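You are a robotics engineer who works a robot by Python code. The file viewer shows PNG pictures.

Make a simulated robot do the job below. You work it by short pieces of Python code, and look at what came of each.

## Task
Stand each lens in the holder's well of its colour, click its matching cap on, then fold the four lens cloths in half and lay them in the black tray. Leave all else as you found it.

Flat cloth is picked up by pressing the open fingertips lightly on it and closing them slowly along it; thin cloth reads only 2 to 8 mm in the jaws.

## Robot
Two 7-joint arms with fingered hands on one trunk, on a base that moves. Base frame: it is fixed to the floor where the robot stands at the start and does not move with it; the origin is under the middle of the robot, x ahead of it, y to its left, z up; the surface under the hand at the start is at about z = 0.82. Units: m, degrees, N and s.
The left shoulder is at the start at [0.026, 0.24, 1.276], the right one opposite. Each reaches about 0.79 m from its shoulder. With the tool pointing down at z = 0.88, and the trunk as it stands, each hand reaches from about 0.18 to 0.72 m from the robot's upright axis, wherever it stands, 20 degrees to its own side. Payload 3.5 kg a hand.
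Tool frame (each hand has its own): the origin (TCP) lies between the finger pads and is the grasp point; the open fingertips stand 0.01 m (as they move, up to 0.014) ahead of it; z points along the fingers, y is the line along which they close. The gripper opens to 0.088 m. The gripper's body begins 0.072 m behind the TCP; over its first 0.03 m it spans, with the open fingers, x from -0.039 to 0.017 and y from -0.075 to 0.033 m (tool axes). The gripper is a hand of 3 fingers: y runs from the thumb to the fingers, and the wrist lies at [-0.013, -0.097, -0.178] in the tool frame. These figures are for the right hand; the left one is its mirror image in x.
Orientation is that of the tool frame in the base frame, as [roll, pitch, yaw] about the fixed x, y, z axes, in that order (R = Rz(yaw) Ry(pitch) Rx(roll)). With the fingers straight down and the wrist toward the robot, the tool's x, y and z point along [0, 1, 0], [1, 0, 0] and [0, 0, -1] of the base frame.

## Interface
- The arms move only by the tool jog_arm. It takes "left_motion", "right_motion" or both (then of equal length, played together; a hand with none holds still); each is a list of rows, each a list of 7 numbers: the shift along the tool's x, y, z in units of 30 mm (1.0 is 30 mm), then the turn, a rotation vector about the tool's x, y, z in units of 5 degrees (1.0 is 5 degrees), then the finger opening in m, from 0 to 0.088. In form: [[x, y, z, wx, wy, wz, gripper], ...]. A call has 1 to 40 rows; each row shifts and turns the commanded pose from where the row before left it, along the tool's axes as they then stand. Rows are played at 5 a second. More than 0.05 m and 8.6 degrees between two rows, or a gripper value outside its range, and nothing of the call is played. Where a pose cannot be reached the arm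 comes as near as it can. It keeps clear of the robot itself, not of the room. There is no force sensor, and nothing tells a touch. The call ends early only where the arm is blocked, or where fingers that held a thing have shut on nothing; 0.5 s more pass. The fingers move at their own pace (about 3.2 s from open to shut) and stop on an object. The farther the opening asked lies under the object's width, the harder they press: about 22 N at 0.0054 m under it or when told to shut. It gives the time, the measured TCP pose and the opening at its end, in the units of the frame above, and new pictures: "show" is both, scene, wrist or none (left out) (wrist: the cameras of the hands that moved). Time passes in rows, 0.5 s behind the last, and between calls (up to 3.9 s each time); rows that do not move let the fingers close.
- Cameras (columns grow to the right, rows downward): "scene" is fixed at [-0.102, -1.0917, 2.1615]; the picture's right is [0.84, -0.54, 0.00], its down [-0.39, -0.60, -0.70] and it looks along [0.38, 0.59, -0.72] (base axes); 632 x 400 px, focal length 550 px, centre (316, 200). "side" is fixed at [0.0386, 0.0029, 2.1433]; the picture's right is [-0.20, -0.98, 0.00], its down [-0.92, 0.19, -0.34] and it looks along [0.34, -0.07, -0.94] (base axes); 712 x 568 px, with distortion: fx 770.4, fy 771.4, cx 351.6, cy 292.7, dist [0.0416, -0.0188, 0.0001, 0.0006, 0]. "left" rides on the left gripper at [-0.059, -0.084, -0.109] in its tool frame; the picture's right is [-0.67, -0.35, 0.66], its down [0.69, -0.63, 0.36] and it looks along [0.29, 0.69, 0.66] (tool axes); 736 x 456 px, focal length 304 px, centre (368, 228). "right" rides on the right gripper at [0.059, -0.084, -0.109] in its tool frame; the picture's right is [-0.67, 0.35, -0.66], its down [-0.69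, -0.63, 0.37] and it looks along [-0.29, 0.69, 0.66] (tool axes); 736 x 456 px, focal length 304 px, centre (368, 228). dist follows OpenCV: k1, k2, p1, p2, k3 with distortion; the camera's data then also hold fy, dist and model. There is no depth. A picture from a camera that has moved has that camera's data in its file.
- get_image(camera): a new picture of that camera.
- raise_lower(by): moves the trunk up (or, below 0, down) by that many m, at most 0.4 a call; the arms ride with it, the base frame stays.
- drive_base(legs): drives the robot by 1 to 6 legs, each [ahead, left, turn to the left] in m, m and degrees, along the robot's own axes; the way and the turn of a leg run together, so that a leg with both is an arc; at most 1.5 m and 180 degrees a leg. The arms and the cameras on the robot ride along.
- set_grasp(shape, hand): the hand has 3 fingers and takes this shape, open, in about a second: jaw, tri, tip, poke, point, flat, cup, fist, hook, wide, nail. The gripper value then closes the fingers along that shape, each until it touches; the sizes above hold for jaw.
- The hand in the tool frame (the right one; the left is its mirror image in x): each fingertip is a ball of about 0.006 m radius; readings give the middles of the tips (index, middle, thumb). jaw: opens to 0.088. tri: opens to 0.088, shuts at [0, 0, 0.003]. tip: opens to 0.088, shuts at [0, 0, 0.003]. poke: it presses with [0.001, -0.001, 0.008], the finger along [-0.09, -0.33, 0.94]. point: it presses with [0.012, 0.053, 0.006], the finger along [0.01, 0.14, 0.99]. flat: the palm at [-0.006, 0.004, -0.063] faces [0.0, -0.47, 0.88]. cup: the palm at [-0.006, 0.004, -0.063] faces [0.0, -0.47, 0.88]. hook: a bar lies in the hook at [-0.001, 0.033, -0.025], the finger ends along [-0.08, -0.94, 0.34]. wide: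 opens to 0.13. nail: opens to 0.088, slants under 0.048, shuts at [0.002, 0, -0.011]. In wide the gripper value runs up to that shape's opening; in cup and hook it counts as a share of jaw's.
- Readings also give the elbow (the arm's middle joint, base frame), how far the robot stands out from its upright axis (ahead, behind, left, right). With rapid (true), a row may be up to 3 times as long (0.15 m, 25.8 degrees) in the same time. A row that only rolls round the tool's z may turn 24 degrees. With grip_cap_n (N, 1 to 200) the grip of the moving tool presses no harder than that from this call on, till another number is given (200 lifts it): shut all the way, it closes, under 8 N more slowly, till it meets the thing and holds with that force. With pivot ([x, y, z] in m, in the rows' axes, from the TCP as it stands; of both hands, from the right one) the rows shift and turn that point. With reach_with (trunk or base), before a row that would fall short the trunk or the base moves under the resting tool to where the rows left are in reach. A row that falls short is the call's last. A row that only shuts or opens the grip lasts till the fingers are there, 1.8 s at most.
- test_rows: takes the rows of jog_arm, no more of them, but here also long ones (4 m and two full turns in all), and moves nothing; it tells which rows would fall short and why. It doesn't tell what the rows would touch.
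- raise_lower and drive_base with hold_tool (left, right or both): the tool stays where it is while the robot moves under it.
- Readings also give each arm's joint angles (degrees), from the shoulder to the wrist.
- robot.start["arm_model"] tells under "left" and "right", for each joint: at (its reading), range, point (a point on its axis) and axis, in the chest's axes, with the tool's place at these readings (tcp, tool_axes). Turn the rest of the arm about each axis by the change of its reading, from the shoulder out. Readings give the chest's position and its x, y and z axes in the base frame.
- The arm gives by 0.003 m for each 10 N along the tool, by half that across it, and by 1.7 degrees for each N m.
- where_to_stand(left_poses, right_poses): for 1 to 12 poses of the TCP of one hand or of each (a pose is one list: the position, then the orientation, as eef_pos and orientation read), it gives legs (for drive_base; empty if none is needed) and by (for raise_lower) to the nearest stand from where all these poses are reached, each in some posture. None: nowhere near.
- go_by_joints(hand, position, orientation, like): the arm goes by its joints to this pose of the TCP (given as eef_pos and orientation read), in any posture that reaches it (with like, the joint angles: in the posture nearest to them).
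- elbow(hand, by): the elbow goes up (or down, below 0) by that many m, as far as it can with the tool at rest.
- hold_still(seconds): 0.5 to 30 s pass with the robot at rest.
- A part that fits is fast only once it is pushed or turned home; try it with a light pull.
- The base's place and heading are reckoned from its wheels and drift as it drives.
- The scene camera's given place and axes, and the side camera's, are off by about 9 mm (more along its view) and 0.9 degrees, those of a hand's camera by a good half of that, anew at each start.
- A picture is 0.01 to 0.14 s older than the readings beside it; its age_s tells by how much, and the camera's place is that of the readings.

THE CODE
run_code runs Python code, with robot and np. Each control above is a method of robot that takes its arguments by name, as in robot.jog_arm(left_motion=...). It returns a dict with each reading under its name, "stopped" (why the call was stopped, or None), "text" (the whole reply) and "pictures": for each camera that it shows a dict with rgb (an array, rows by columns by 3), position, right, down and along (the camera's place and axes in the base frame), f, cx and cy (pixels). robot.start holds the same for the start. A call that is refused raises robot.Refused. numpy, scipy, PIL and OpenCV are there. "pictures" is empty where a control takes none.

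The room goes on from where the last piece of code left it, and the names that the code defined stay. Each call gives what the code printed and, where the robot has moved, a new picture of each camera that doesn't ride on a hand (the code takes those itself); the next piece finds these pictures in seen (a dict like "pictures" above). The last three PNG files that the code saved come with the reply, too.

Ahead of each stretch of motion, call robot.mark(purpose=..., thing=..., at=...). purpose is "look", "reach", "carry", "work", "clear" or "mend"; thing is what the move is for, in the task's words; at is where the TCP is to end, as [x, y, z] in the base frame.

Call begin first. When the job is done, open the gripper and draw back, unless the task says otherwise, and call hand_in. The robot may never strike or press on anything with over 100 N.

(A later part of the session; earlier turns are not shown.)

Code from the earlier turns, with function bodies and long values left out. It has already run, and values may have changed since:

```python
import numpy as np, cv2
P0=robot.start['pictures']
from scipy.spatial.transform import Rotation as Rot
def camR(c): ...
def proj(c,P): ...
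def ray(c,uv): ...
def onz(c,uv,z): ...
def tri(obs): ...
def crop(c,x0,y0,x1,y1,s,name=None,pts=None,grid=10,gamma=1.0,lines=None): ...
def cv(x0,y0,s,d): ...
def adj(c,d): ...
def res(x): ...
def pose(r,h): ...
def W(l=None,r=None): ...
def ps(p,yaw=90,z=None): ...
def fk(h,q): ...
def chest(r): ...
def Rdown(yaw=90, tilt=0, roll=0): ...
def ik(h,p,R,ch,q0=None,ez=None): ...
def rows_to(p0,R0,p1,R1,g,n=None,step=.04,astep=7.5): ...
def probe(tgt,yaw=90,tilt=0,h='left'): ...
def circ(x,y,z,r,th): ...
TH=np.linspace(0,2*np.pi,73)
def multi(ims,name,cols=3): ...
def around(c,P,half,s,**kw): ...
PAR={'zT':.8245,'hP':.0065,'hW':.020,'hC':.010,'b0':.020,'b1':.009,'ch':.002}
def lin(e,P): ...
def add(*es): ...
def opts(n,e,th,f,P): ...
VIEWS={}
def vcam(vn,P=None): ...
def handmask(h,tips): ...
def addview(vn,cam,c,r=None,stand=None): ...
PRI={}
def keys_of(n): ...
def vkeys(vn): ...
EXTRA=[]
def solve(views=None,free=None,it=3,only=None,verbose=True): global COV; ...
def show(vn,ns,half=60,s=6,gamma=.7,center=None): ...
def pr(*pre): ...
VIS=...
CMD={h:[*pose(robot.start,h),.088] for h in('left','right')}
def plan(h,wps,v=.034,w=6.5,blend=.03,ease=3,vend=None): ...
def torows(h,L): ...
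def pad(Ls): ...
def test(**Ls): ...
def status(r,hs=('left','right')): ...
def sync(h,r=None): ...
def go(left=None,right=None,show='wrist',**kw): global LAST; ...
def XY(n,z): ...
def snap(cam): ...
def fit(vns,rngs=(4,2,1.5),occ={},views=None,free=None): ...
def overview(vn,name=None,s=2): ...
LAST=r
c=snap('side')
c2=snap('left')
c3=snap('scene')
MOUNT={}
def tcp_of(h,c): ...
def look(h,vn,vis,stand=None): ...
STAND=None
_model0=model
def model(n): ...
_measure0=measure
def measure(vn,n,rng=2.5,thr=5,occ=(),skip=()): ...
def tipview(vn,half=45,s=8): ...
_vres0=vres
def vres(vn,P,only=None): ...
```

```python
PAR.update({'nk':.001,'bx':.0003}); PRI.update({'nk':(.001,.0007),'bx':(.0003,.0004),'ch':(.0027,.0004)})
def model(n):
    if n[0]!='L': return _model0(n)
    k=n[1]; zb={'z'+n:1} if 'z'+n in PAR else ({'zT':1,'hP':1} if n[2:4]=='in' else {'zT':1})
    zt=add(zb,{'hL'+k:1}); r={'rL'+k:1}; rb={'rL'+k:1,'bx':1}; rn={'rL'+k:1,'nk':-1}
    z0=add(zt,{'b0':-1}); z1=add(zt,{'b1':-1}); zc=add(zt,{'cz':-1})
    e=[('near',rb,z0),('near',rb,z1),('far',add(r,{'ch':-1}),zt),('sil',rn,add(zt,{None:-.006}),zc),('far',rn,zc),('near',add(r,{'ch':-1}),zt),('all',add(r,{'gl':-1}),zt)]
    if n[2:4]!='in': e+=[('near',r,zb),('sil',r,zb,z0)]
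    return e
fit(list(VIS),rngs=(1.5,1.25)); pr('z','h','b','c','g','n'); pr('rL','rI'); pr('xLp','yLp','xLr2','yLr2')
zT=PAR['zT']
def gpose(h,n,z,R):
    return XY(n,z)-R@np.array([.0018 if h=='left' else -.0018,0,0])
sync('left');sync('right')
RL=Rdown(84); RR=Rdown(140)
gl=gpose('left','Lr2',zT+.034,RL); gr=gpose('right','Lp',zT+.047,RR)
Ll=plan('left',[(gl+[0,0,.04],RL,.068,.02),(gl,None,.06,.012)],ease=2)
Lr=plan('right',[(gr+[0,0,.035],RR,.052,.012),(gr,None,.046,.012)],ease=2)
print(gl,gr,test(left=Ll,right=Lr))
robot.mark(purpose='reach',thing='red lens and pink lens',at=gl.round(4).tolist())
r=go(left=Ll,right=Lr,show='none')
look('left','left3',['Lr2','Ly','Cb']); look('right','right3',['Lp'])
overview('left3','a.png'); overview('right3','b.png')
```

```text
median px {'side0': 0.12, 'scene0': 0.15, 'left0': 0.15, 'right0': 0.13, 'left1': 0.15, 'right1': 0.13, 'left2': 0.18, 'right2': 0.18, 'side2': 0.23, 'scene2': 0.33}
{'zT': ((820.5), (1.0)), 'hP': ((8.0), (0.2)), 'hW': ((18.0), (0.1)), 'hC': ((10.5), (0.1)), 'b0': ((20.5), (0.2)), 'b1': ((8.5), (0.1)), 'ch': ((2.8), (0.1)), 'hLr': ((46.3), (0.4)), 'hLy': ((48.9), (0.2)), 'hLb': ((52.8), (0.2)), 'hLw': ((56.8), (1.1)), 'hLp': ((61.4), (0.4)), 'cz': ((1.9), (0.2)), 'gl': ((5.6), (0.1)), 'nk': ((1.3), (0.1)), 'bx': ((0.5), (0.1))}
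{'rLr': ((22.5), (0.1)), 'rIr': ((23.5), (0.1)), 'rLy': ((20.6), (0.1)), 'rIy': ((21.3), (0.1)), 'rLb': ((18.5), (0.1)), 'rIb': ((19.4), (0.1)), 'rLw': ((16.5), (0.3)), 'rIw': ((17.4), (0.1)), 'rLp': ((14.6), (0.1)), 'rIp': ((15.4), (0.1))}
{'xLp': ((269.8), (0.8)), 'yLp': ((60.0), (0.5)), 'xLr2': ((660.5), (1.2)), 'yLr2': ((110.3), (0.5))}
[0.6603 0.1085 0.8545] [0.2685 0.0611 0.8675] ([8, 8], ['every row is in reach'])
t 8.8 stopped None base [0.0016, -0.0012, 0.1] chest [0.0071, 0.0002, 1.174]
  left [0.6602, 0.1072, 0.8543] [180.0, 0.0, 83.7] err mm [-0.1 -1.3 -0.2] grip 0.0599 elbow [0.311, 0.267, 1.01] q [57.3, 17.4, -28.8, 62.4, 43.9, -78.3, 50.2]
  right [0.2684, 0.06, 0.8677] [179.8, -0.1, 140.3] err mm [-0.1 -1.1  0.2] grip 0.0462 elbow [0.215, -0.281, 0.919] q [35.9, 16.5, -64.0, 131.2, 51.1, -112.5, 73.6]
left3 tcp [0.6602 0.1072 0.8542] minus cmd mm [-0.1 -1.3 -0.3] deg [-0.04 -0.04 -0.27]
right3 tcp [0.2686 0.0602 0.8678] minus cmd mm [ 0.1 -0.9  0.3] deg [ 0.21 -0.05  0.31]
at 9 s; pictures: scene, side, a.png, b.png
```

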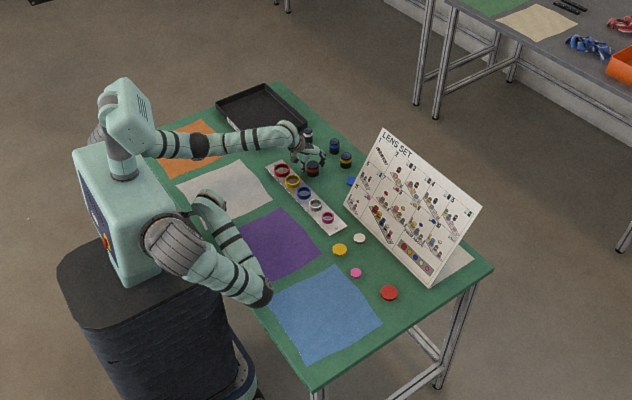

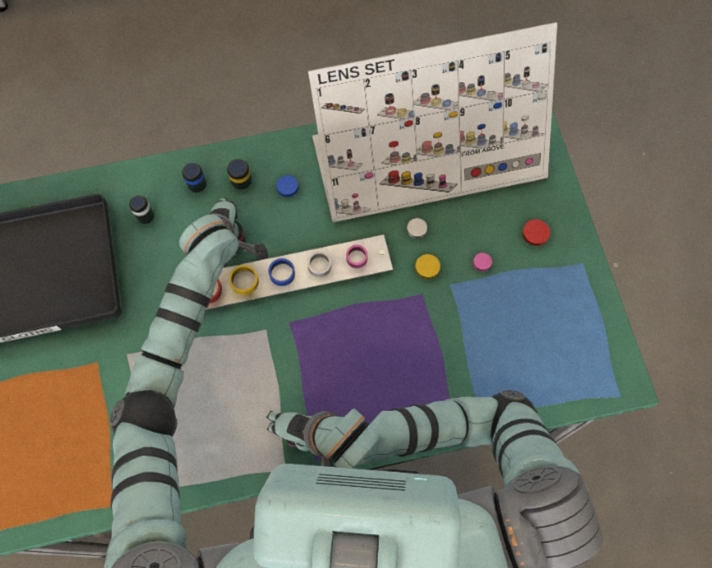

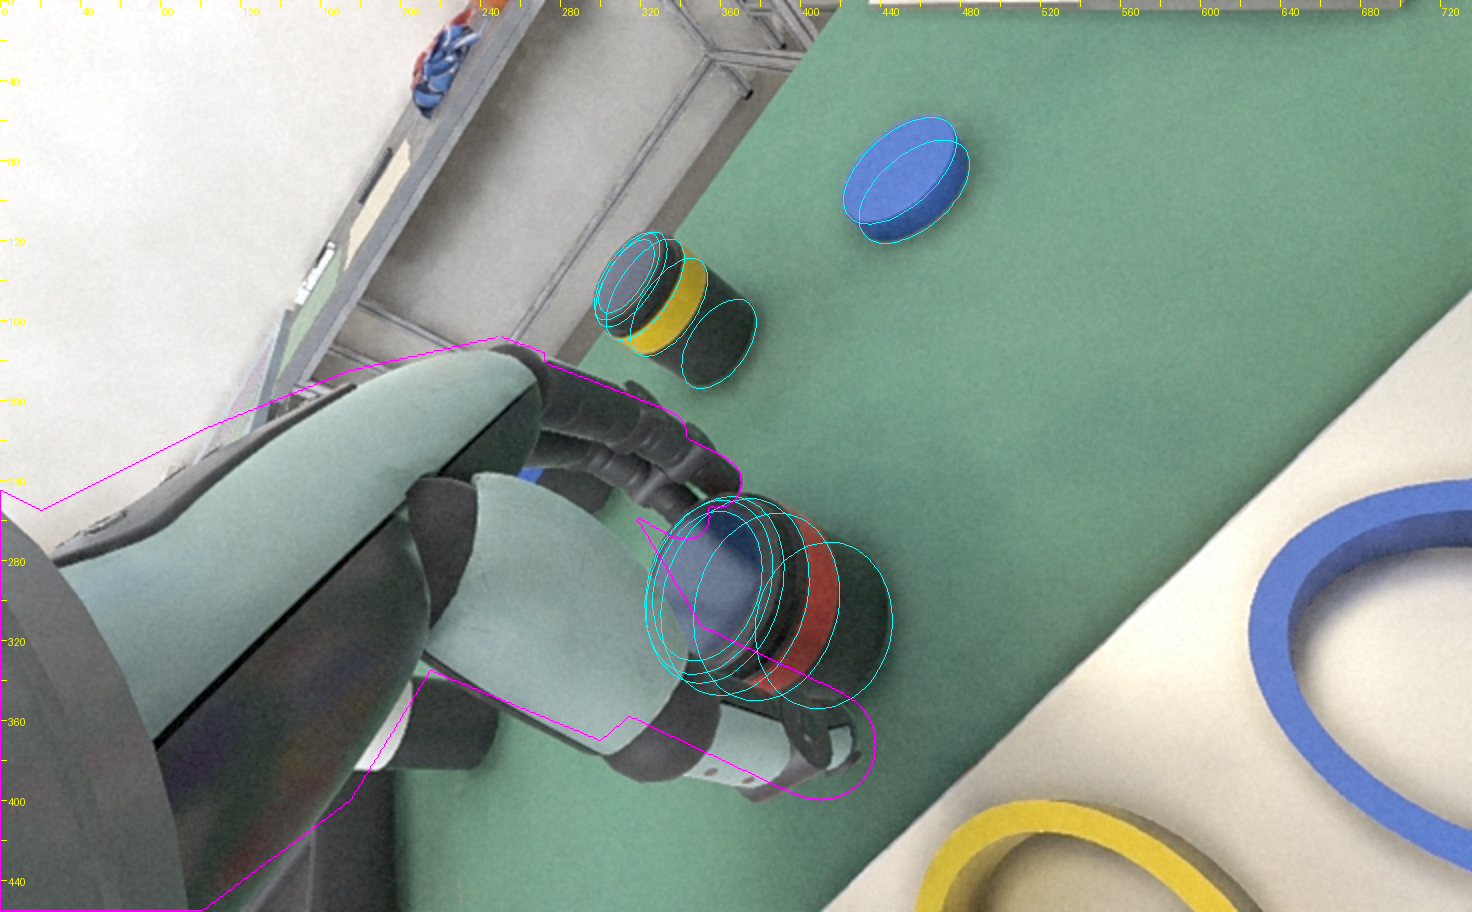

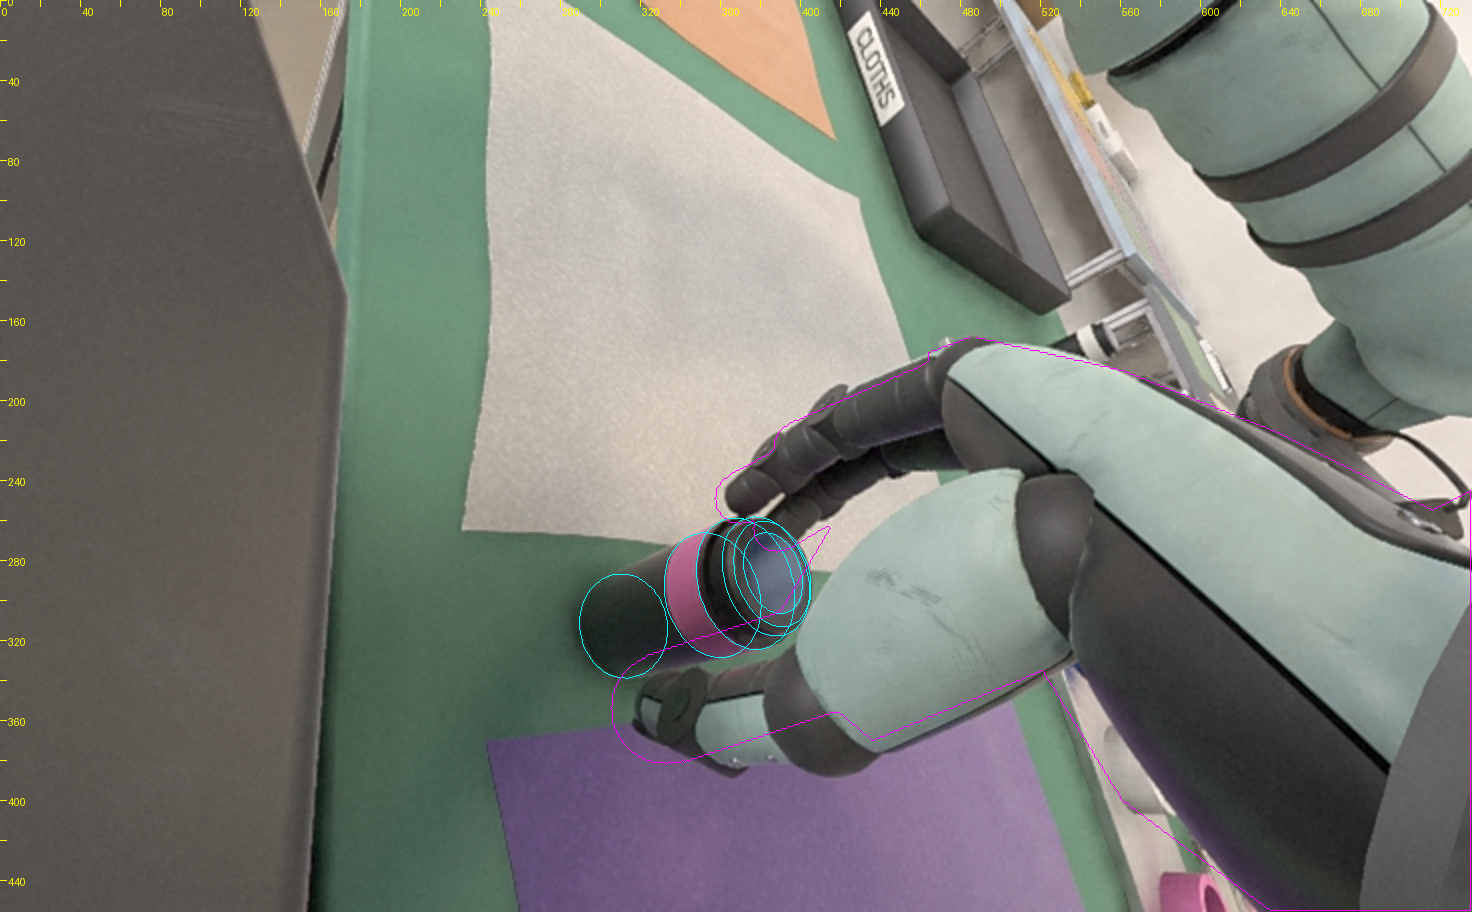

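```python
fit(['left3','right3'],rngs=(3,2,1.5)); pr('zT','xLp','yLp','xLr2','yLr2'); pr('Eleft3','Eright3'); pr('Dl','Dr')
def intool(vn,n):
    """object's base centre in the tool frame as this view sees it"""
    v=VIEWS[vn]; c=vcam(vn); c0=adj(v['c'],np.array([PAR[f'D{v["cam"]}{i}'] for i in range(6)]))
    P=np.array([PAR['x'+n],PAR['y'+n],PAR.get('z'+n,PAR['zT'])])
    Pt=c0['position']+camR(c0)@camR(c).T@(P-c['position'])
    return v['R'].T@(Pt-v['p']),Pt
print(intool('left3','Lr2'),intool('right3','Lp'))
```

```text
median px {'side0': 0.11, 'scene0': 0.15, 'left0': 0.15, 'right0': 0.14, 'left1': 0.15, 'right1': 0.12, 'left2': 0.17, 'right2': 0.19, 'side2': 0.2, 'scene2': 0.29, 'left3': 0.15, 'right3': 0.24}
{'zT': ((820.4), (0.9)), 'xLp': ((270.4), (0.7)), 'yLp': ((60.1), (0.5)), 'xLr2': ((661.8), (1.1)), 'yLr2': ((110.3), (0.5))}
{'Eleft30': ((-0.7), (0.3)), 'Eleft31': ((0.2), (0.3)), 'Eleft32': ((-0.2), (0.3)), 'Eleft33': ((-0.5), (0.8)), 'Eleft34': ((0.2), (0.8)), 'Eleft35': ((0.4), (0.8)), 'Eright30': ((-0.2), (0.4)), 'Eright31': ((0.1), (0.3)), 'Eright32': ((-0.0), (0.4)), 'Eright33': ((0.6), (0.9)), 'Eright34': ((0.6), (1.0)), 'Eright35': ((-0.0), (1.0))}
{'Dleft0': ((-0.6), (0.4)), 'Dleft1': ((-3.7), (0.4)), 'Dleft2': ((1.7), (1.1)), 'Dleft3': ((6.2), (1.2)), 'Dleft4': ((7.1), (1.0)), 'Dleft5': ((0.9), (1.1)), 'Dright0': ((-0.5), (0.4)), 'Dright1': ((-2.9), (0.4)), 'Dright2': ((5.8), (0.9)), 'Dright3': ((-0.6), (1.2)), 'Dright4': ((-2.9), (1.2)), 'Dright5': ((4.6), (1.0))}
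(array([0.0032, 0.0019, 0.0336]), array([0.6625, 0.1101, 0.8206])) (array([-0.0018,  0.001 ,  0.0475]), array([0.2706, 0.06  , 0.8204]))
at 9 s; pictures: none, as the robot has not moved
```

```python
def still(h,g,n=1,d=(0,0,0)):
    p,R,_=CMD[h]; return [(p+np.array(d,float),R,g)]*n
robot.mark(purpose='reach',thing='red lens and pink lens',at=(CMD['left'][0]+RL@[.0014,.0019,0]).round(4).tolist())
r=go(left=still('left',.054,1,RL@[.0014,.0019,0])+still('left',0.,2,RL@[.0014,.0019,0]),right=still('right',.040,1,RR@[0,.001,0])+still('right',0.,2,RR@[0,.001,0]),show='none')
print(r['left_fingertips'],r['right_fingertips'])
def held(n,src,z,sx=.003):
    PAR['x'+n],PAR['y'+n]=src[:2]; PAR['z'+n]=z; PAR['a'+n]=PAR['b'+n]=0.
    PRI['a'+n]=PRI['b'+n]=(0,.05)
look('left','left4',['Ly','Cb']); look('right','right4',[])
held('Lr4',XY('Lr2',0),PAR['zT']); held('Lp4',XY('Lp',0),PAR['zT'])
EXTRA.append(({'zLr4':1,'zT':-1},.0004)); EXTRA.append(({'zLp4':1,'zT':-1},.0004))
VIS['left4'].append('Lr4'); VIS['right4'].append('Lp4')
fit(['left4','right4'],rngs=(3,2,1.5)); pr('xLr','yLr','zL','aL','bL','xLp','yLp')
print(intool('left4','Lr4'),intool('right4','Lp4'))
multi([show('left4',['Lr4'],75,5),show('right4',['Lp4'],75,5)],'a.png',2)
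```

```text
t 10.8 stopped None base [0.0016, -0.0012, 0.1] chest [0.0071, 0.0002, 1.174]
  left [0.6624, 0.109, 0.8545] [180.0, 0.0, 83.7] err mm [ 0.1 -0.7 -0. ] grip 0.0352 elbow [0.312, 0.267, 1.011] q [57.6, 17.4, -28.7, 61.7, 44.0, -77.8, 49.7]
  right [0.2691, 0.0608, 0.8673] [179.8, -0.1, 140.3] err mm [-0.  -1.1 -0.2] grip 0.0237 elbow [0.215, -0.28, 0.919] q [36.0, 16.4, -64.0, 130.9, 51.0, -112.3, 73.5]
[[-0.005, 0.0252, 0.0023], [0.0101, 0.0247, 0.003], [-0.0001, -0.0261, 0.0038]] [[0.0053, 0.0174, 0.0034], [-0.0102, 0.0175, 0.0025], [0.0, -0.0182, 0.0025]]
left4 tcp [0.6624 0.1091 0.8544] minus cmd mm [ 0.1 -0.6 -0.1] deg [-0.05 -0.04 -0.27]
right4 tcp [0.2693 0.061  0.8674] minus cmd mm [ 0.2 -0.9 -0.1] deg [ 0.21 -0.05  0.3 ]
median px {'side0': 0.12, 'scene0': 0.15, 'left0': 0.15, 'right0': 0.14, 'left1': 0.15, 'right1': 0.12, 'left2': 0.17, 'right2': 0.19, 'side2': 0.18, 'scene2': 0.31, 'left3': 0.14, 'right3': 0.22, 'left4': 0.16, 'right4': 0.29}
{'xLr': ((683.2), (1.1)), 'yLr': ((157.8), (0.7)), 'xLp': ((270.4), (0.7)), 'yLp': ((60.1), (0.5)), 'xLr2': ((661.9), (1.0)), 'yLr2': ((110.3), (0.5)), 'xLr4': ((661.9), (1.0)), 'yLr4': ((110.7), (0.5)), 'zLr4': ((820.4), (0.9)), 'aLr4': ((0.1), (3.4)), 'bLr4': ((3.2), (4.4)), 'xLp4': ((271.4), (0.9)), 'yLp4': ((59.5), (0.7)), 'zLp4': ((820.7), (1.0)), 'aLp4': ((-15.1), (3.7)), 'bLp4': ((-16.4), (4.4))}
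(array([ 0.0015, -0.0003,  0.0338]), array([0.6624, 0.1106, 0.8207])) (array([-0.0027,  0.0001,  0.0465]), array([0.2714, 0.0595, 0.821 ]))
at 11 s; pictures: scene, side, a.png
```

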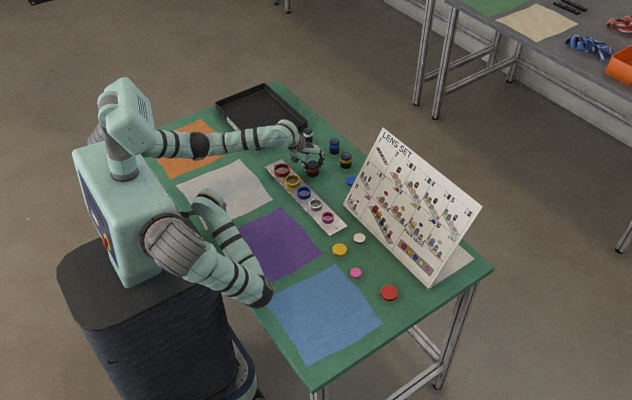

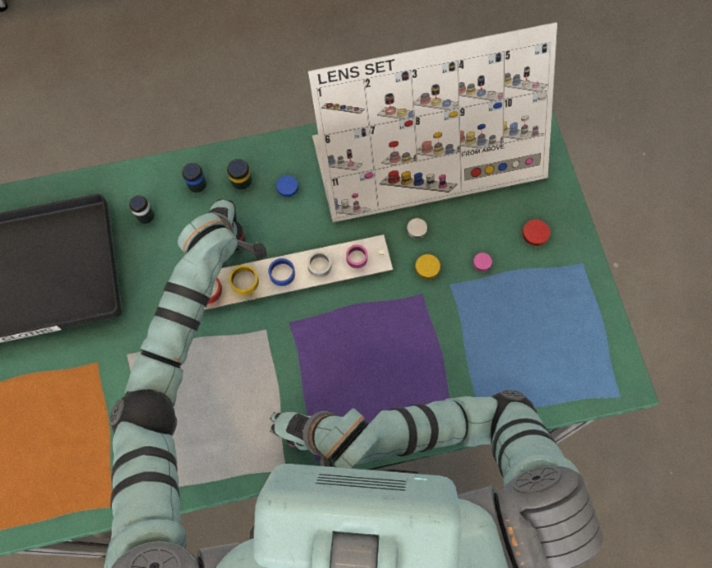

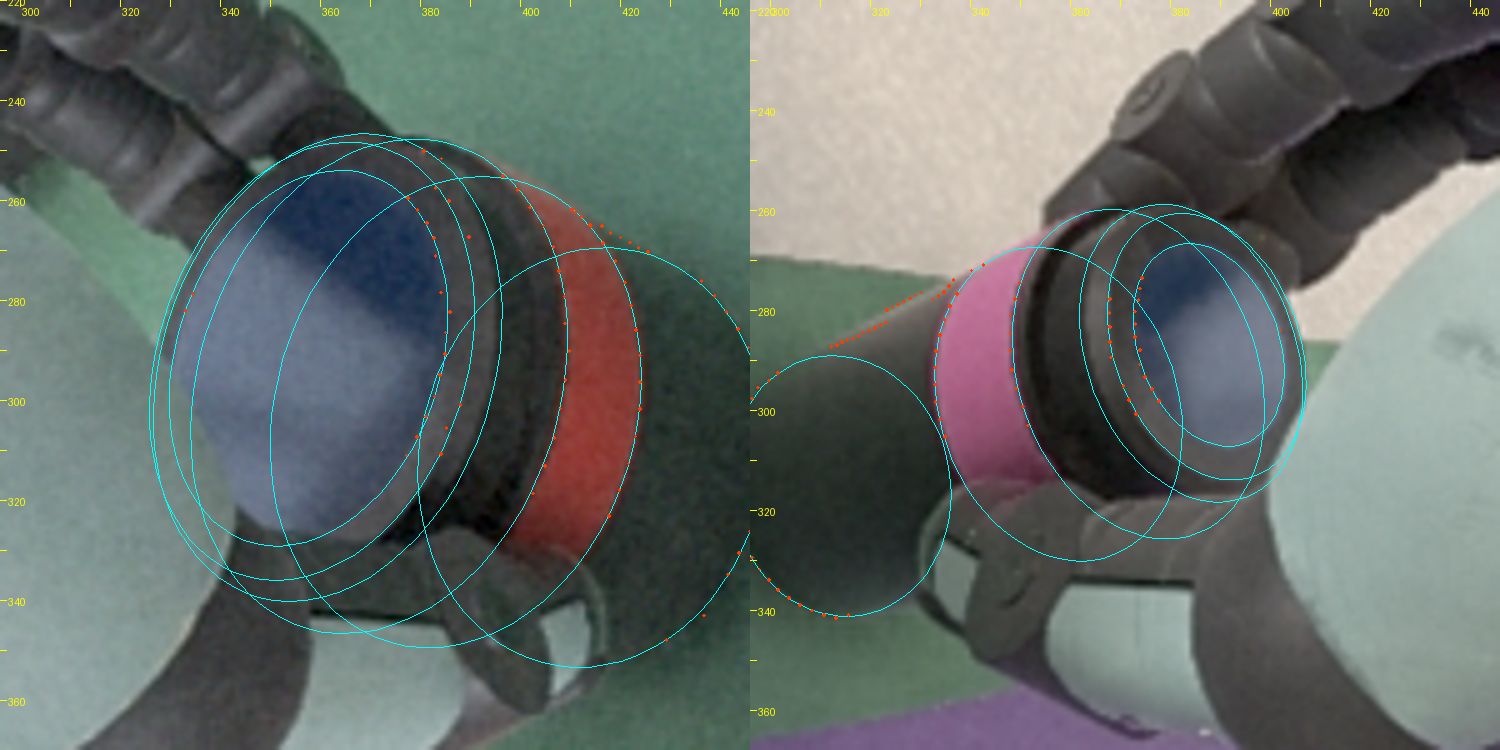

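```python
def relpose(vn,n):
    """held object's base centre and axis in the tool frame"""
    v=VIEWS[vn]; c=vcam(vn); c0=adj(v['c'],np.array([PAR[f'D{v["cam"]}{i}'] for i in range(6)])); M=v['R'].T@camR(c0)@camR(c).T
    ax=Rot.from_rotvec([PAR.get('a'+n,0),PAR.get('b'+n,0),0]).apply([0,0,1.])
    return intool(vn,n)[0],M@ax
HOLD={'left':relpose('left4','Lr4'),'right':relpose('right4','Lp4')}
zT=PAR['zT']; zP=zT+PAR['hP']; zW=zP+PAR['hW']; print(zT,zP,zW,HOLD)
CMD['left'][0]=CMD['left'][0]+[0,-.0007,0]; CMD['right'][0]=CMD['right'][0]+[0,-.001,0]
p=CMD['left'][0]; tl=XY('Wr',zW+.006)-RL@HOLD['left'][0]
Ll=plan('left',[(p+[0,0,.045],None,0,.018),(tl+[0,0,.013],None,0,.025),(tl,None,0,.008)],ease=2)
p=CMD['right'][0]
Lr=plan('right',[(p+[0,0,.04],None,0,.018),([.43,-.13,.915],Rdown(115),0,.03)],ease=2)
print(test(left=Ll,right=Lr))
robot.mark(purpose='carry',thing='red lens',at=tl.round(4).tolist())
r=go(left=Ll,right=Lr,show='none')
def heldview(h,vn,n,vis):
    v=look(h,vn,vis); P=v['p']+v['R']@HOLD[h][0]; ax=v['R']@HOLD[h][1]
    held(n,P,P[2]); PAR['a'+n]=-ax[1]; PAR['b'+n]=ax[0]; VIS[vn].append(n)
heldview('left','left5','Lr5',['Wr','Wy','Wb','Ww','Ly','Cb']); heldview('right','right5','Lp5',['Wp','Ww','Wb','Cy','Cw'])
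overview('left5','a.png'); overview('right5','b.png')
```

```text
0.8204377544370314 0.8283589992715772 0.8463486463550074 {'left': (array([ 0.0015, -0.0003,  0.0338]), array([-0.0009,  0.0036, -1.    ])), 'right': (array([-0.0027,  0.0001,  0.0465]), array([ 0.0239,  0.0046, -0.9997]))}
([13, 13], ['every row is in reach'])
t 14.5 stopped None base [0.0016, -0.0012, 0.1] chest [0.0072, -0.0001, 1.1743]
  left [0.5702, 0.1703, 0.8869] [180.0, 0.0, 83.8] err mm [-0.  -0.1  0.8] grip 0.0348 elbow [0.25, 0.345, 0.967] q [40.8, 28.3, -22.2, 97.3, 53.7, -99.2, 59.7]
  right [0.4303, -0.129, 0.9141] [-180.0, 0.0, 115.3] err mm [ 0.3  1.  -0.9] grip 0.0211 elbow [0.208, -0.4, 0.968] q [32.7, 38.9, -29.2, 128.7, 68.4, -107.7, 66.7]
left5 tcp [0.5703 0.1703 0.8868] minus cmd mm [ 0.1 -0.1  0.7] deg [-0.03 -0.03 -0.24]
right5 tcp [ 0.4304 -0.1288  0.9143] minus cmd mm [ 0.4  1.2 -0.7] deg [0.06 0.03 0.31]
at 14 s; pictures: scene, side, a.png, b.png
```

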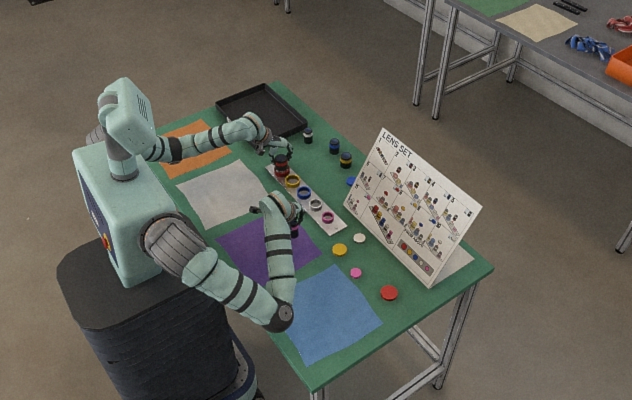

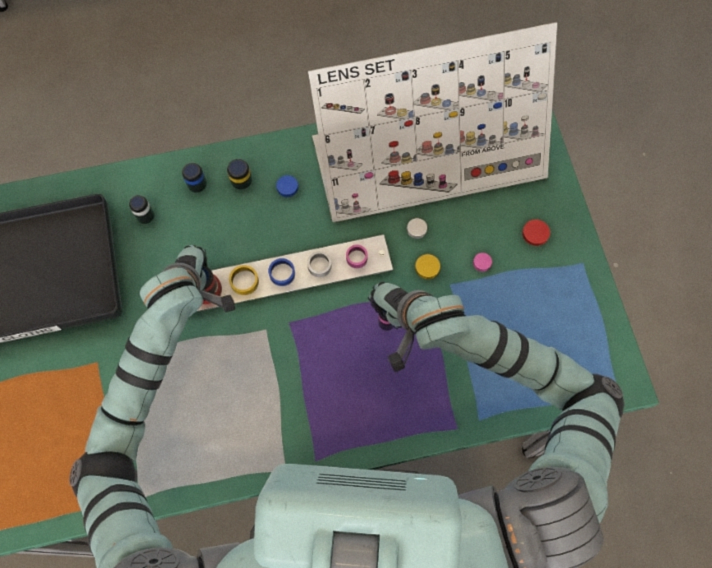

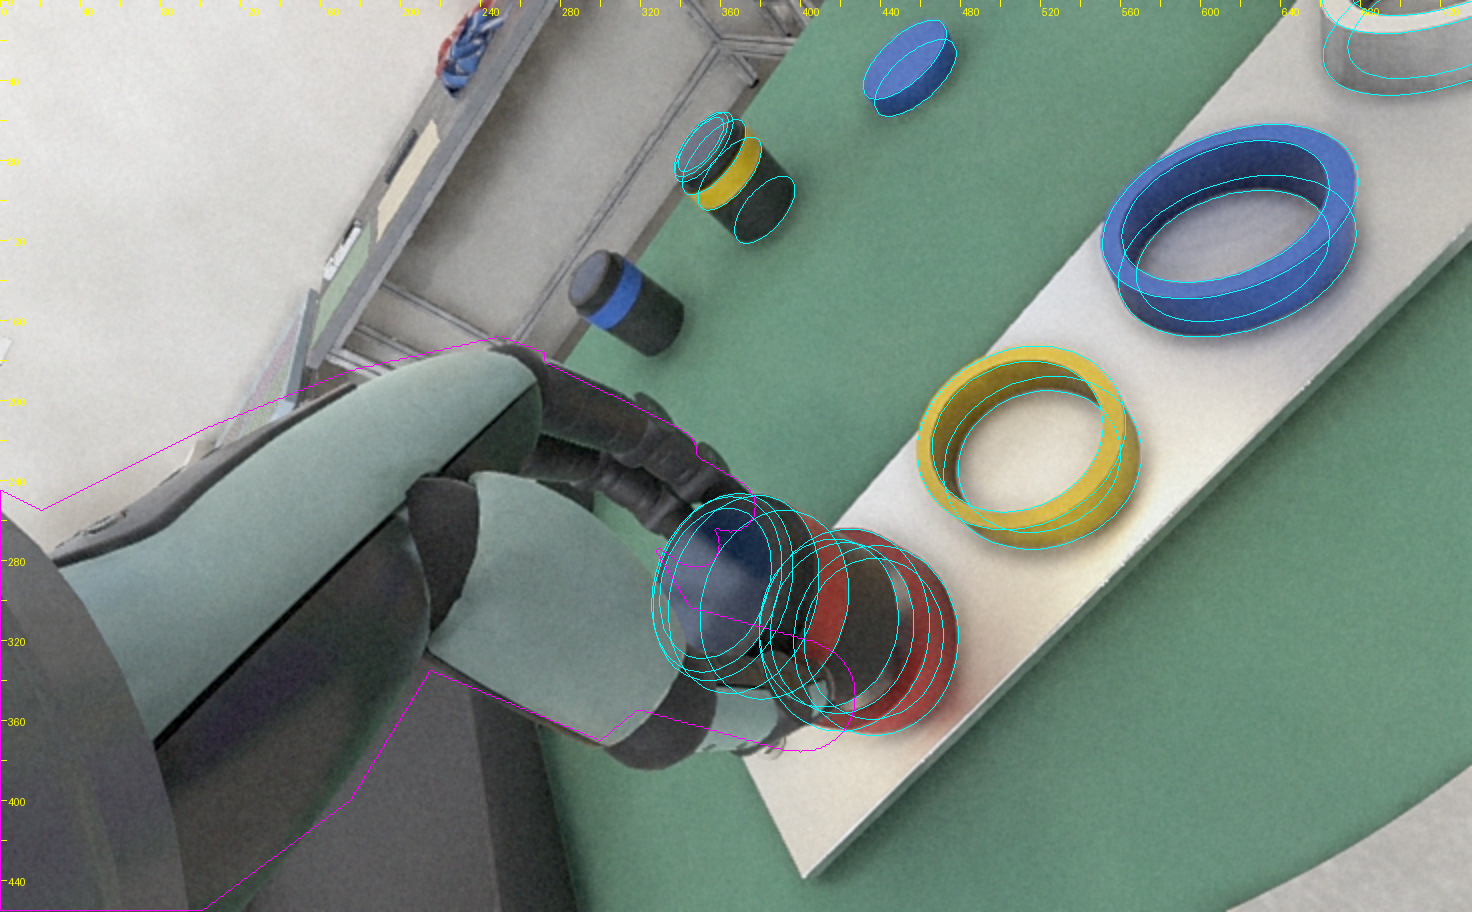

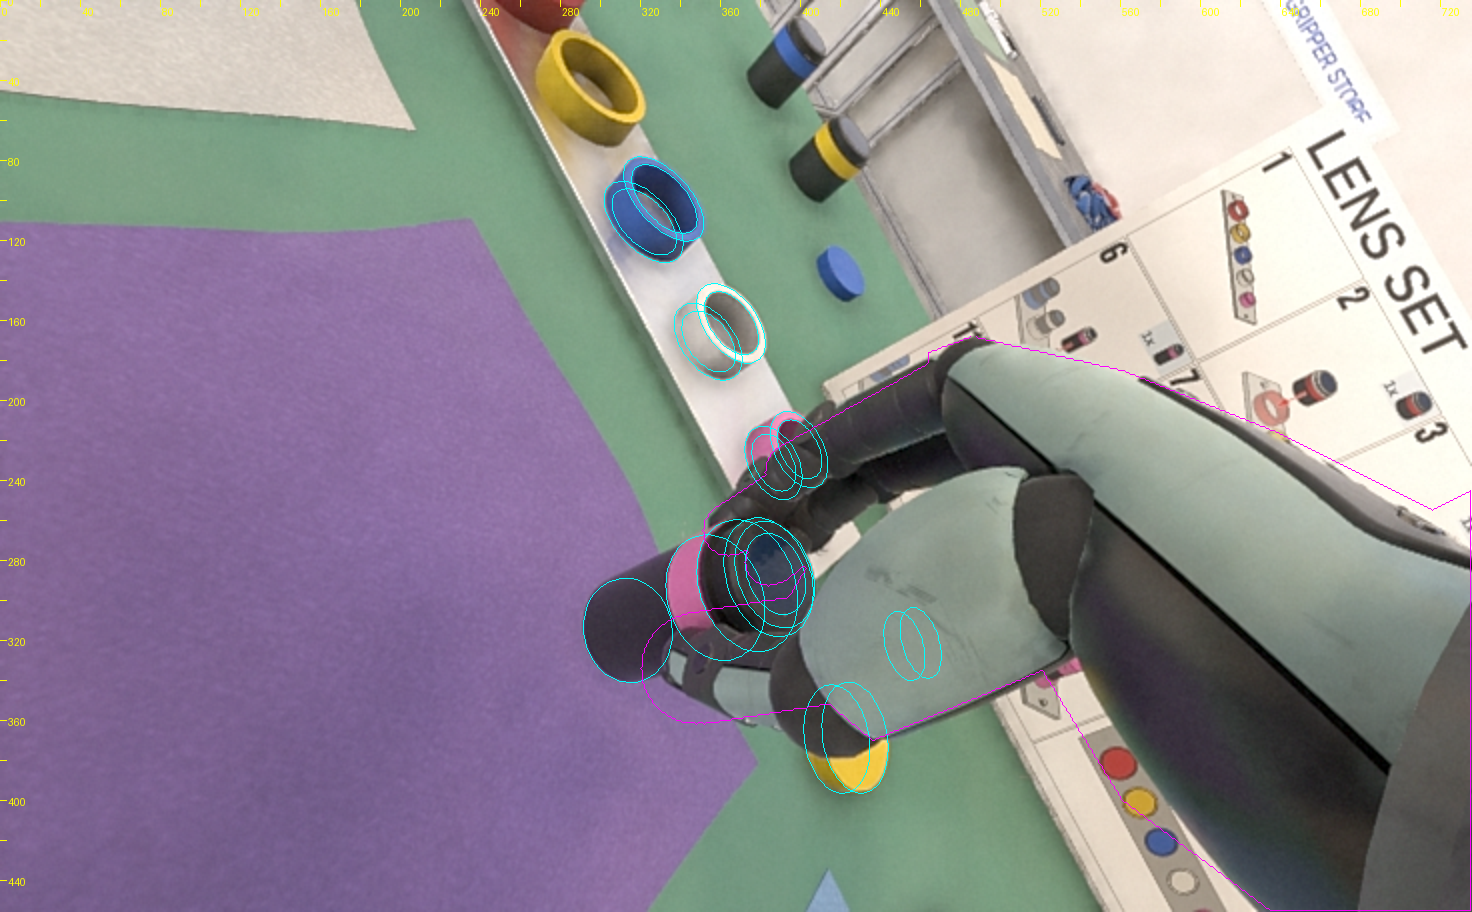

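```python
VIS['left5']=['Wr','Wy','Wb','Ly','Lb','Cb','Lr5']; VIS['right5']=['Wy','Wb','Ww','Ly','Lb','Cb','Lp5']
def cyl(n):
    k=n[1]; z=PAR.get('z'+n,PAR['zT']+(PAR['hP'] if n[2:4]=='in' else 0))
    return (PAR['x'+n],PAR['y'+n],z,z+(PAR['hL'+k] if n[0]=='L' else PAR['hC']),PAR['r'+n[0]+k])
PRI['zLr5']=(PAR['zLr5'],.0005); PRI['zLp5']=(PAR['zLp5'],.0007)
fit(['left5','right5'],rngs=(3,2,1.5),occ={'Wr':[cyl('Lr5')]})
pr('zT','xLr5','yLr5','zLr5','aLr5','bLr5','xWr','yWr','rL','rI'); pr('Dl','Dr','Eleft5')
print(relpose('left5','Lr5'),HOLD['left']); print(relpose('right5','Lp5'),HOLD['right'])
print('offset mm',(XY('Wr',0)-XY('Lr5',0))*1000)
show('left5',['Wr','Lr5'],85,7).save('a.png')
```

```text
median px {'side0': 0.12, 'scene0': 0.15, 'left0': 0.16, 'right0': 0.13, 'left1': 0.15, 'right1': 0.12, 'left2': 0.18, 'right2': 0.18, 'side2': 0.19, 'scene2': 0.32, 'left3': 0.14, 'right3': 0.24, 'left4': 0.16, 'right4': 0.28, 'left5': 0.16, 'right5': 0.15}
{'zT': ((819.7), (0.6)), 'rLr': ((22.7), (0.1)), 'rIr': ((23.6), (0.1)), 'xWr': ((570.9), (0.7)), 'yWr': ((172.1), (0.5)), 'rLy': ((20.5), (0.1)), 'rIy': ((21.6), (0.0)), 'rLb': ((18.5), (0.1)), 'rIb': ((19.6), (0.0)), 'rLw': ((16.5), (0.3)), 'rIw': ((17.4), (0.1)), 'rLp': ((14.6), (0.1)), 'rIp': ((15.4), (0.1)), 'xLr5': ((570.5), (0.7)), 'yLr5': ((171.9), (0.5)), 'zLr5': ((852.9), (0.4)), 'aLr5': ((3.6), (3.8)), 'bLr5': ((-6.8), (4.8))}
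{'Dleft0': ((-0.6), (0.4)), 'Dleft1': ((-3.7), (0.4)), 'Dleft2': ((2.6), (0.7)), 'Dleft3': ((6.5), (1.0)), 'Dleft4': ((7.1), (0.9)), 'Dleft5': ((1.1), (1.0)), 'Dright0': ((-0.5), (0.4)), 'Dright1': ((-3.2), (0.4)), 'Dright2': ((6.3), (0.7)), 'Dright3': ((-1.5), (1.0)), 'Dright4': ((-3.1), (0.9)), 'Dright5': ((4.7), (0.9)), 'Eleft50': ((-0.4), (0.2)), 'Eleft51': ((0.1), (0.2)), 'Eleft52': ((-0.2), (0.2)), 'Eleft53': ((0.1), (0.7)), 'Eleft54': ((-0.4), (0.7)), 'Eleft55': ((0.8), (0.6))}
(array([0.0016, 0.0004, 0.0338]), array([-0.0046, -0.0053, -1.    ])) (array([ 0.0015, -0.0003,  0.0338]), array([-0.0009,  0.0036, -1.    ]))
(array([-0.0019,  0.0004,  0.0458]), array([ 0.0149, -0.0005, -0.9999])) (array([-0.0027,  0.0001,  0.0465]), array([ 0.0239,  0.0046, -0.9997]))
offset mm [0.3776 0.2126 0.    ]
at 14 s; pictures: a.png
```

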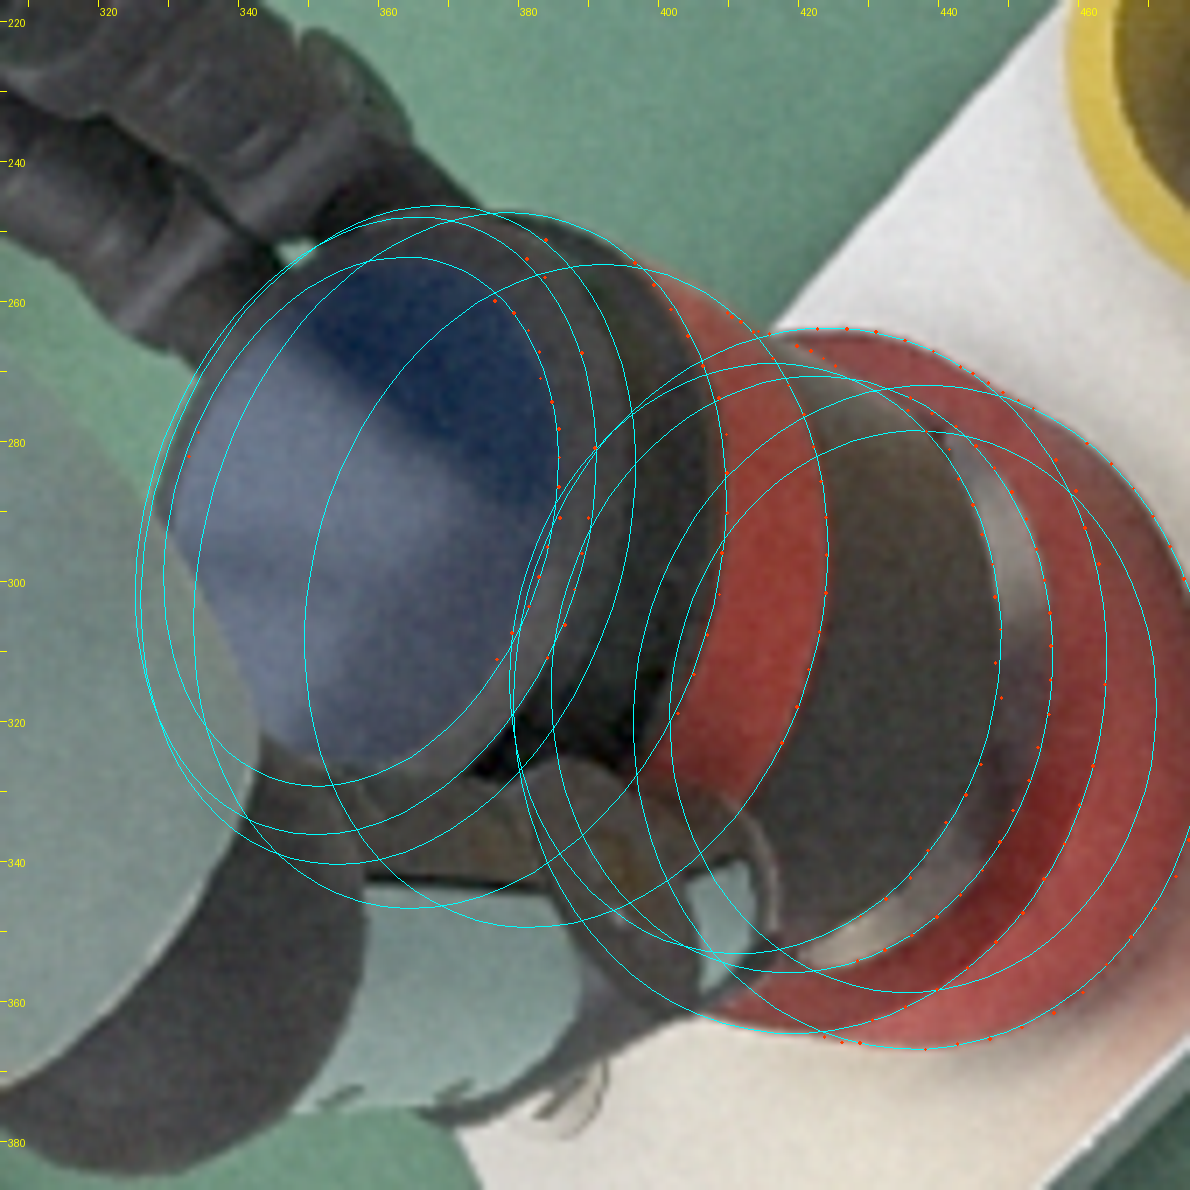

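```python
zP=PAR['zT']+PAR['hP']
d=XY('Wr',zP-.002)-XY('Lr5',PAR['zLr5']); p=CMD['left'][0]
Ll=plan('left',[(p+[d[0],d[1],-.004],None,0,.004),(p+d,None,0,.005)],ease=1.5)
robot.mark(purpose='carry',thing='red lens',at=(p+d).round(4).tolist())
r=go(left=Ll,show='none')
heldview('left','left6','Lr6',['Wr','Wy','Wb','Ly','Cb'])
def inview(vn,n,k):
    # lens partly inside its well: only the upper edges are used
    for rng in (3,2,1.5):
        for m in VIS[vn]:
            if m==n: measure(vn,m,rng,skip=(7,8))
            elif m=='W'+k: measure(vn,m,rng,occ=[cyl(n)],skip=(1,4))
            else: measure(vn,m,rng)
        solve(views=[vn],free=[a+n for a in 'xyzab']+[f'E{vn}{i}' for i in range(6)],it=2,verbose=False)
    print('above floor mm',round((PAR['z'+n]-PAR['zT']-PAR['hP'])*1000,1),'off',((XY(n,0)-XY('W'+k,0))*1000).round(1),'tilt deg',np.degrees([PAR['a'+n],PAR['b'+n]]).round(1), 'in tool',relpose(vn,n)[0])
inview('left6','Lr6','r')
show('left6',['Wr','Lr6'],85,6).save('a.png')
```

```text
t 16.0 stopped None base [0.0016, -0.0012, 0.1] chest [0.0062, -0.0002, 1.1744]
  left [0.5704, 0.1702, 0.8619] [179.8, 0.0, 83.8] err mm [-0.2 -0.4  3.1] grip 0.0348 elbow [0.242, 0.345, 0.96] q [39.1, 27.8, -23.7, 95.0, 50.1, -93.8, 57.4]
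left6 tcp [0.5704 0.1702 0.8618] minus cmd mm [-0.2 -0.4  2.9] deg [-0.01 -0.18 -0.24]
above floor mm -0.1 off [ 0.4 -0.   0. ] tilt deg [-0.2 -0.3] in tool [0.0018 0.0009 0.0343]
at 16 s; pictures: scene, side, a.png
```

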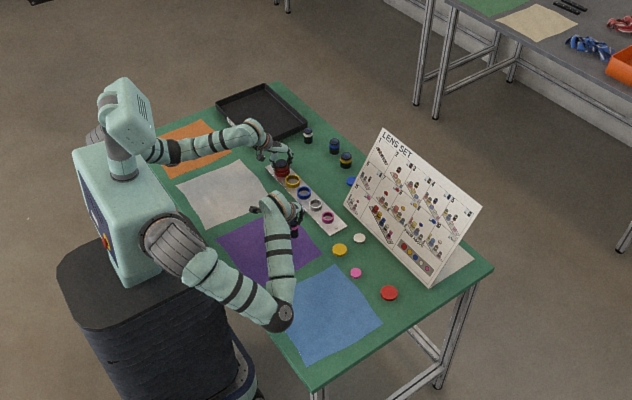

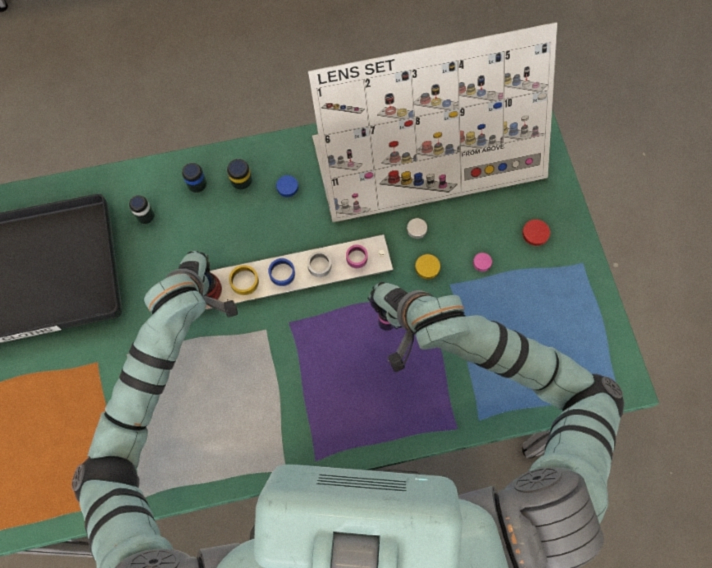

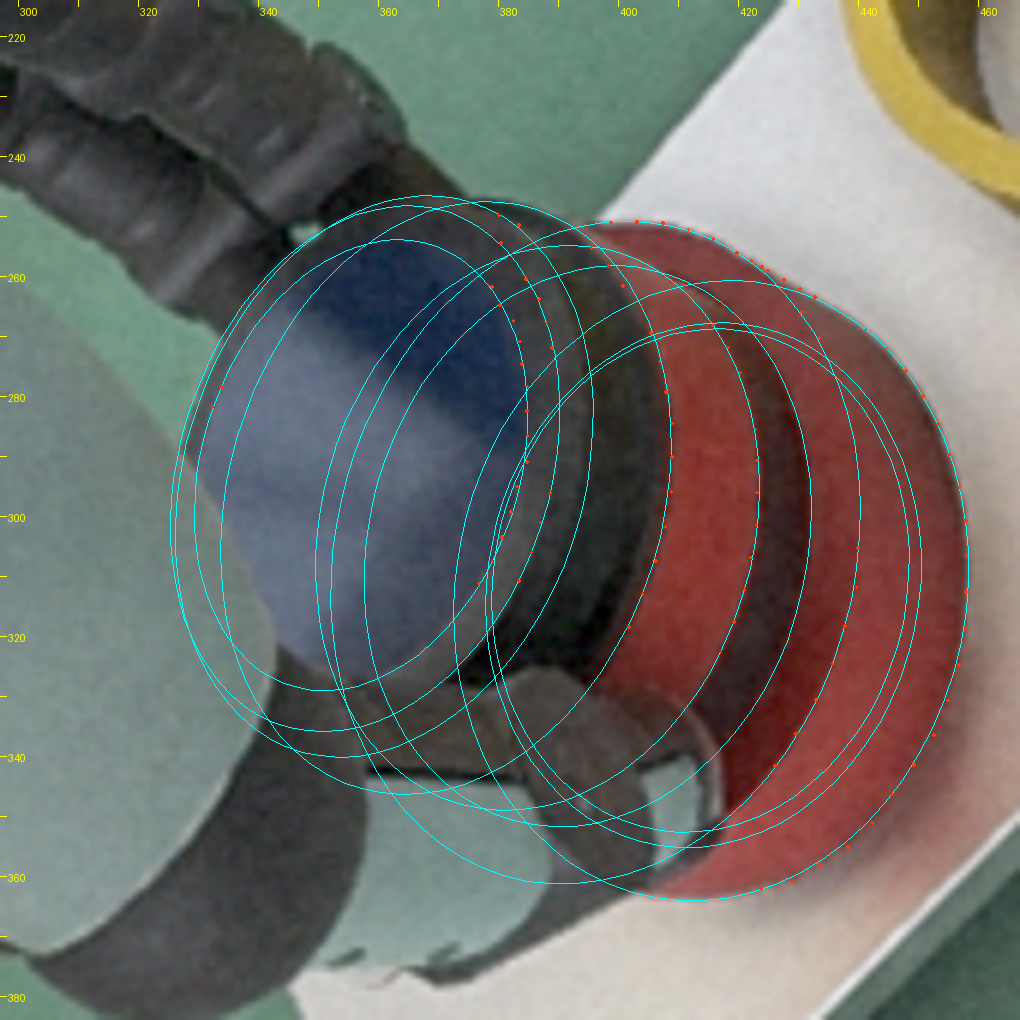

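```python
p=CMD['left'][0]+[0,0,.002]
Ll=[(p,RL,.05),(p,RL,.062),(p,RL,.062)]
keep=CMD['left']; CMD['left']=list(Ll[-1]); Ll+=plan('left',[(p+[0,0,.045],None,.064,.02),([.65,.13,.92],Rdown(80),.066,.03)],ease=2); CMD['left']=keep
robot.mark(purpose='clear',thing='red lens',at=[.65,.13,.92])
r=go(left=Ll,show='none')
PAR['xLrin'],PAR['yLrin']=PAR['xLr6'],PAR['yLr6']
look('left','left7',['Ly','Lb','Cb']); overview('left7','a.png')
c2_,c3_=vcam('right2'),vcam('right3')
K=tri([(c2_,(151.5,245)),(c3_,(173.5,147.5))]); print('corner',K, onz(c2_,[(118,133),(0,30),(140,455)],K[2]), onz(c3_,[(131,0),(157,455)],K[2]))
print('table edge',onz(c2_,[(167,0),(158,200),(146,455)],PAR['zT']), onz(c3_,[(174,0),(172,100)],PAR['zT']))
print(onz(vcam('side0'),[(292,497),(350,484),(400,474),(425,477),(450,494),(459,511)],K[2]+.1))
```

```text
t 19.7 stopped None base [0.0016, -0.0012, 0.1] chest [0.0074, -0.0005, 1.1744]
  left [0.65, 0.1295, 0.9199] [-179.8, -0.2, 79.8] err mm [ 0.  -0.5 -0.1] grip 0.067 elbow [0.313, 0.293, 1.02] q [57.5, 22.3, -23.8, 73.5, 54.0, -91.2, 49.1]
left7 tcp [0.65   0.1294 0.9199] minus cmd mm [-0.  -0.6 -0.1] deg [ 0.2   0.1  -0.17]
corner [0.1819 0.0807 0.9145] [[0.17   0.1199 0.9145]
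 [0.1398 0.1462 0.9145]
 [0.1833 0.0233 0.9145]] [[0.1719 0.1162 0.9145]
 [0.1826 0.0288 0.9145]]
table edge [[0.1904 0.3301 0.8197]
 [0.1954 0.1449 0.8197]
 [0.1988 0.0079 0.8197]] [[0.1911 0.2603 0.8197]
 [0.1944 0.1795 0.8197]]
[[ 0.1604  0.0718  1.0145]
 [ 0.1612 -0.0123  1.0145]
 [ 0.1604 -0.0851  1.0145]
 [ 0.1492 -0.1191  1.0145]
 [ 0.1193 -0.1482  1.0145]
 [ 0.0945 -0.1548  1.0145]]
at 20 s; pictures: scene, side, a.png
```

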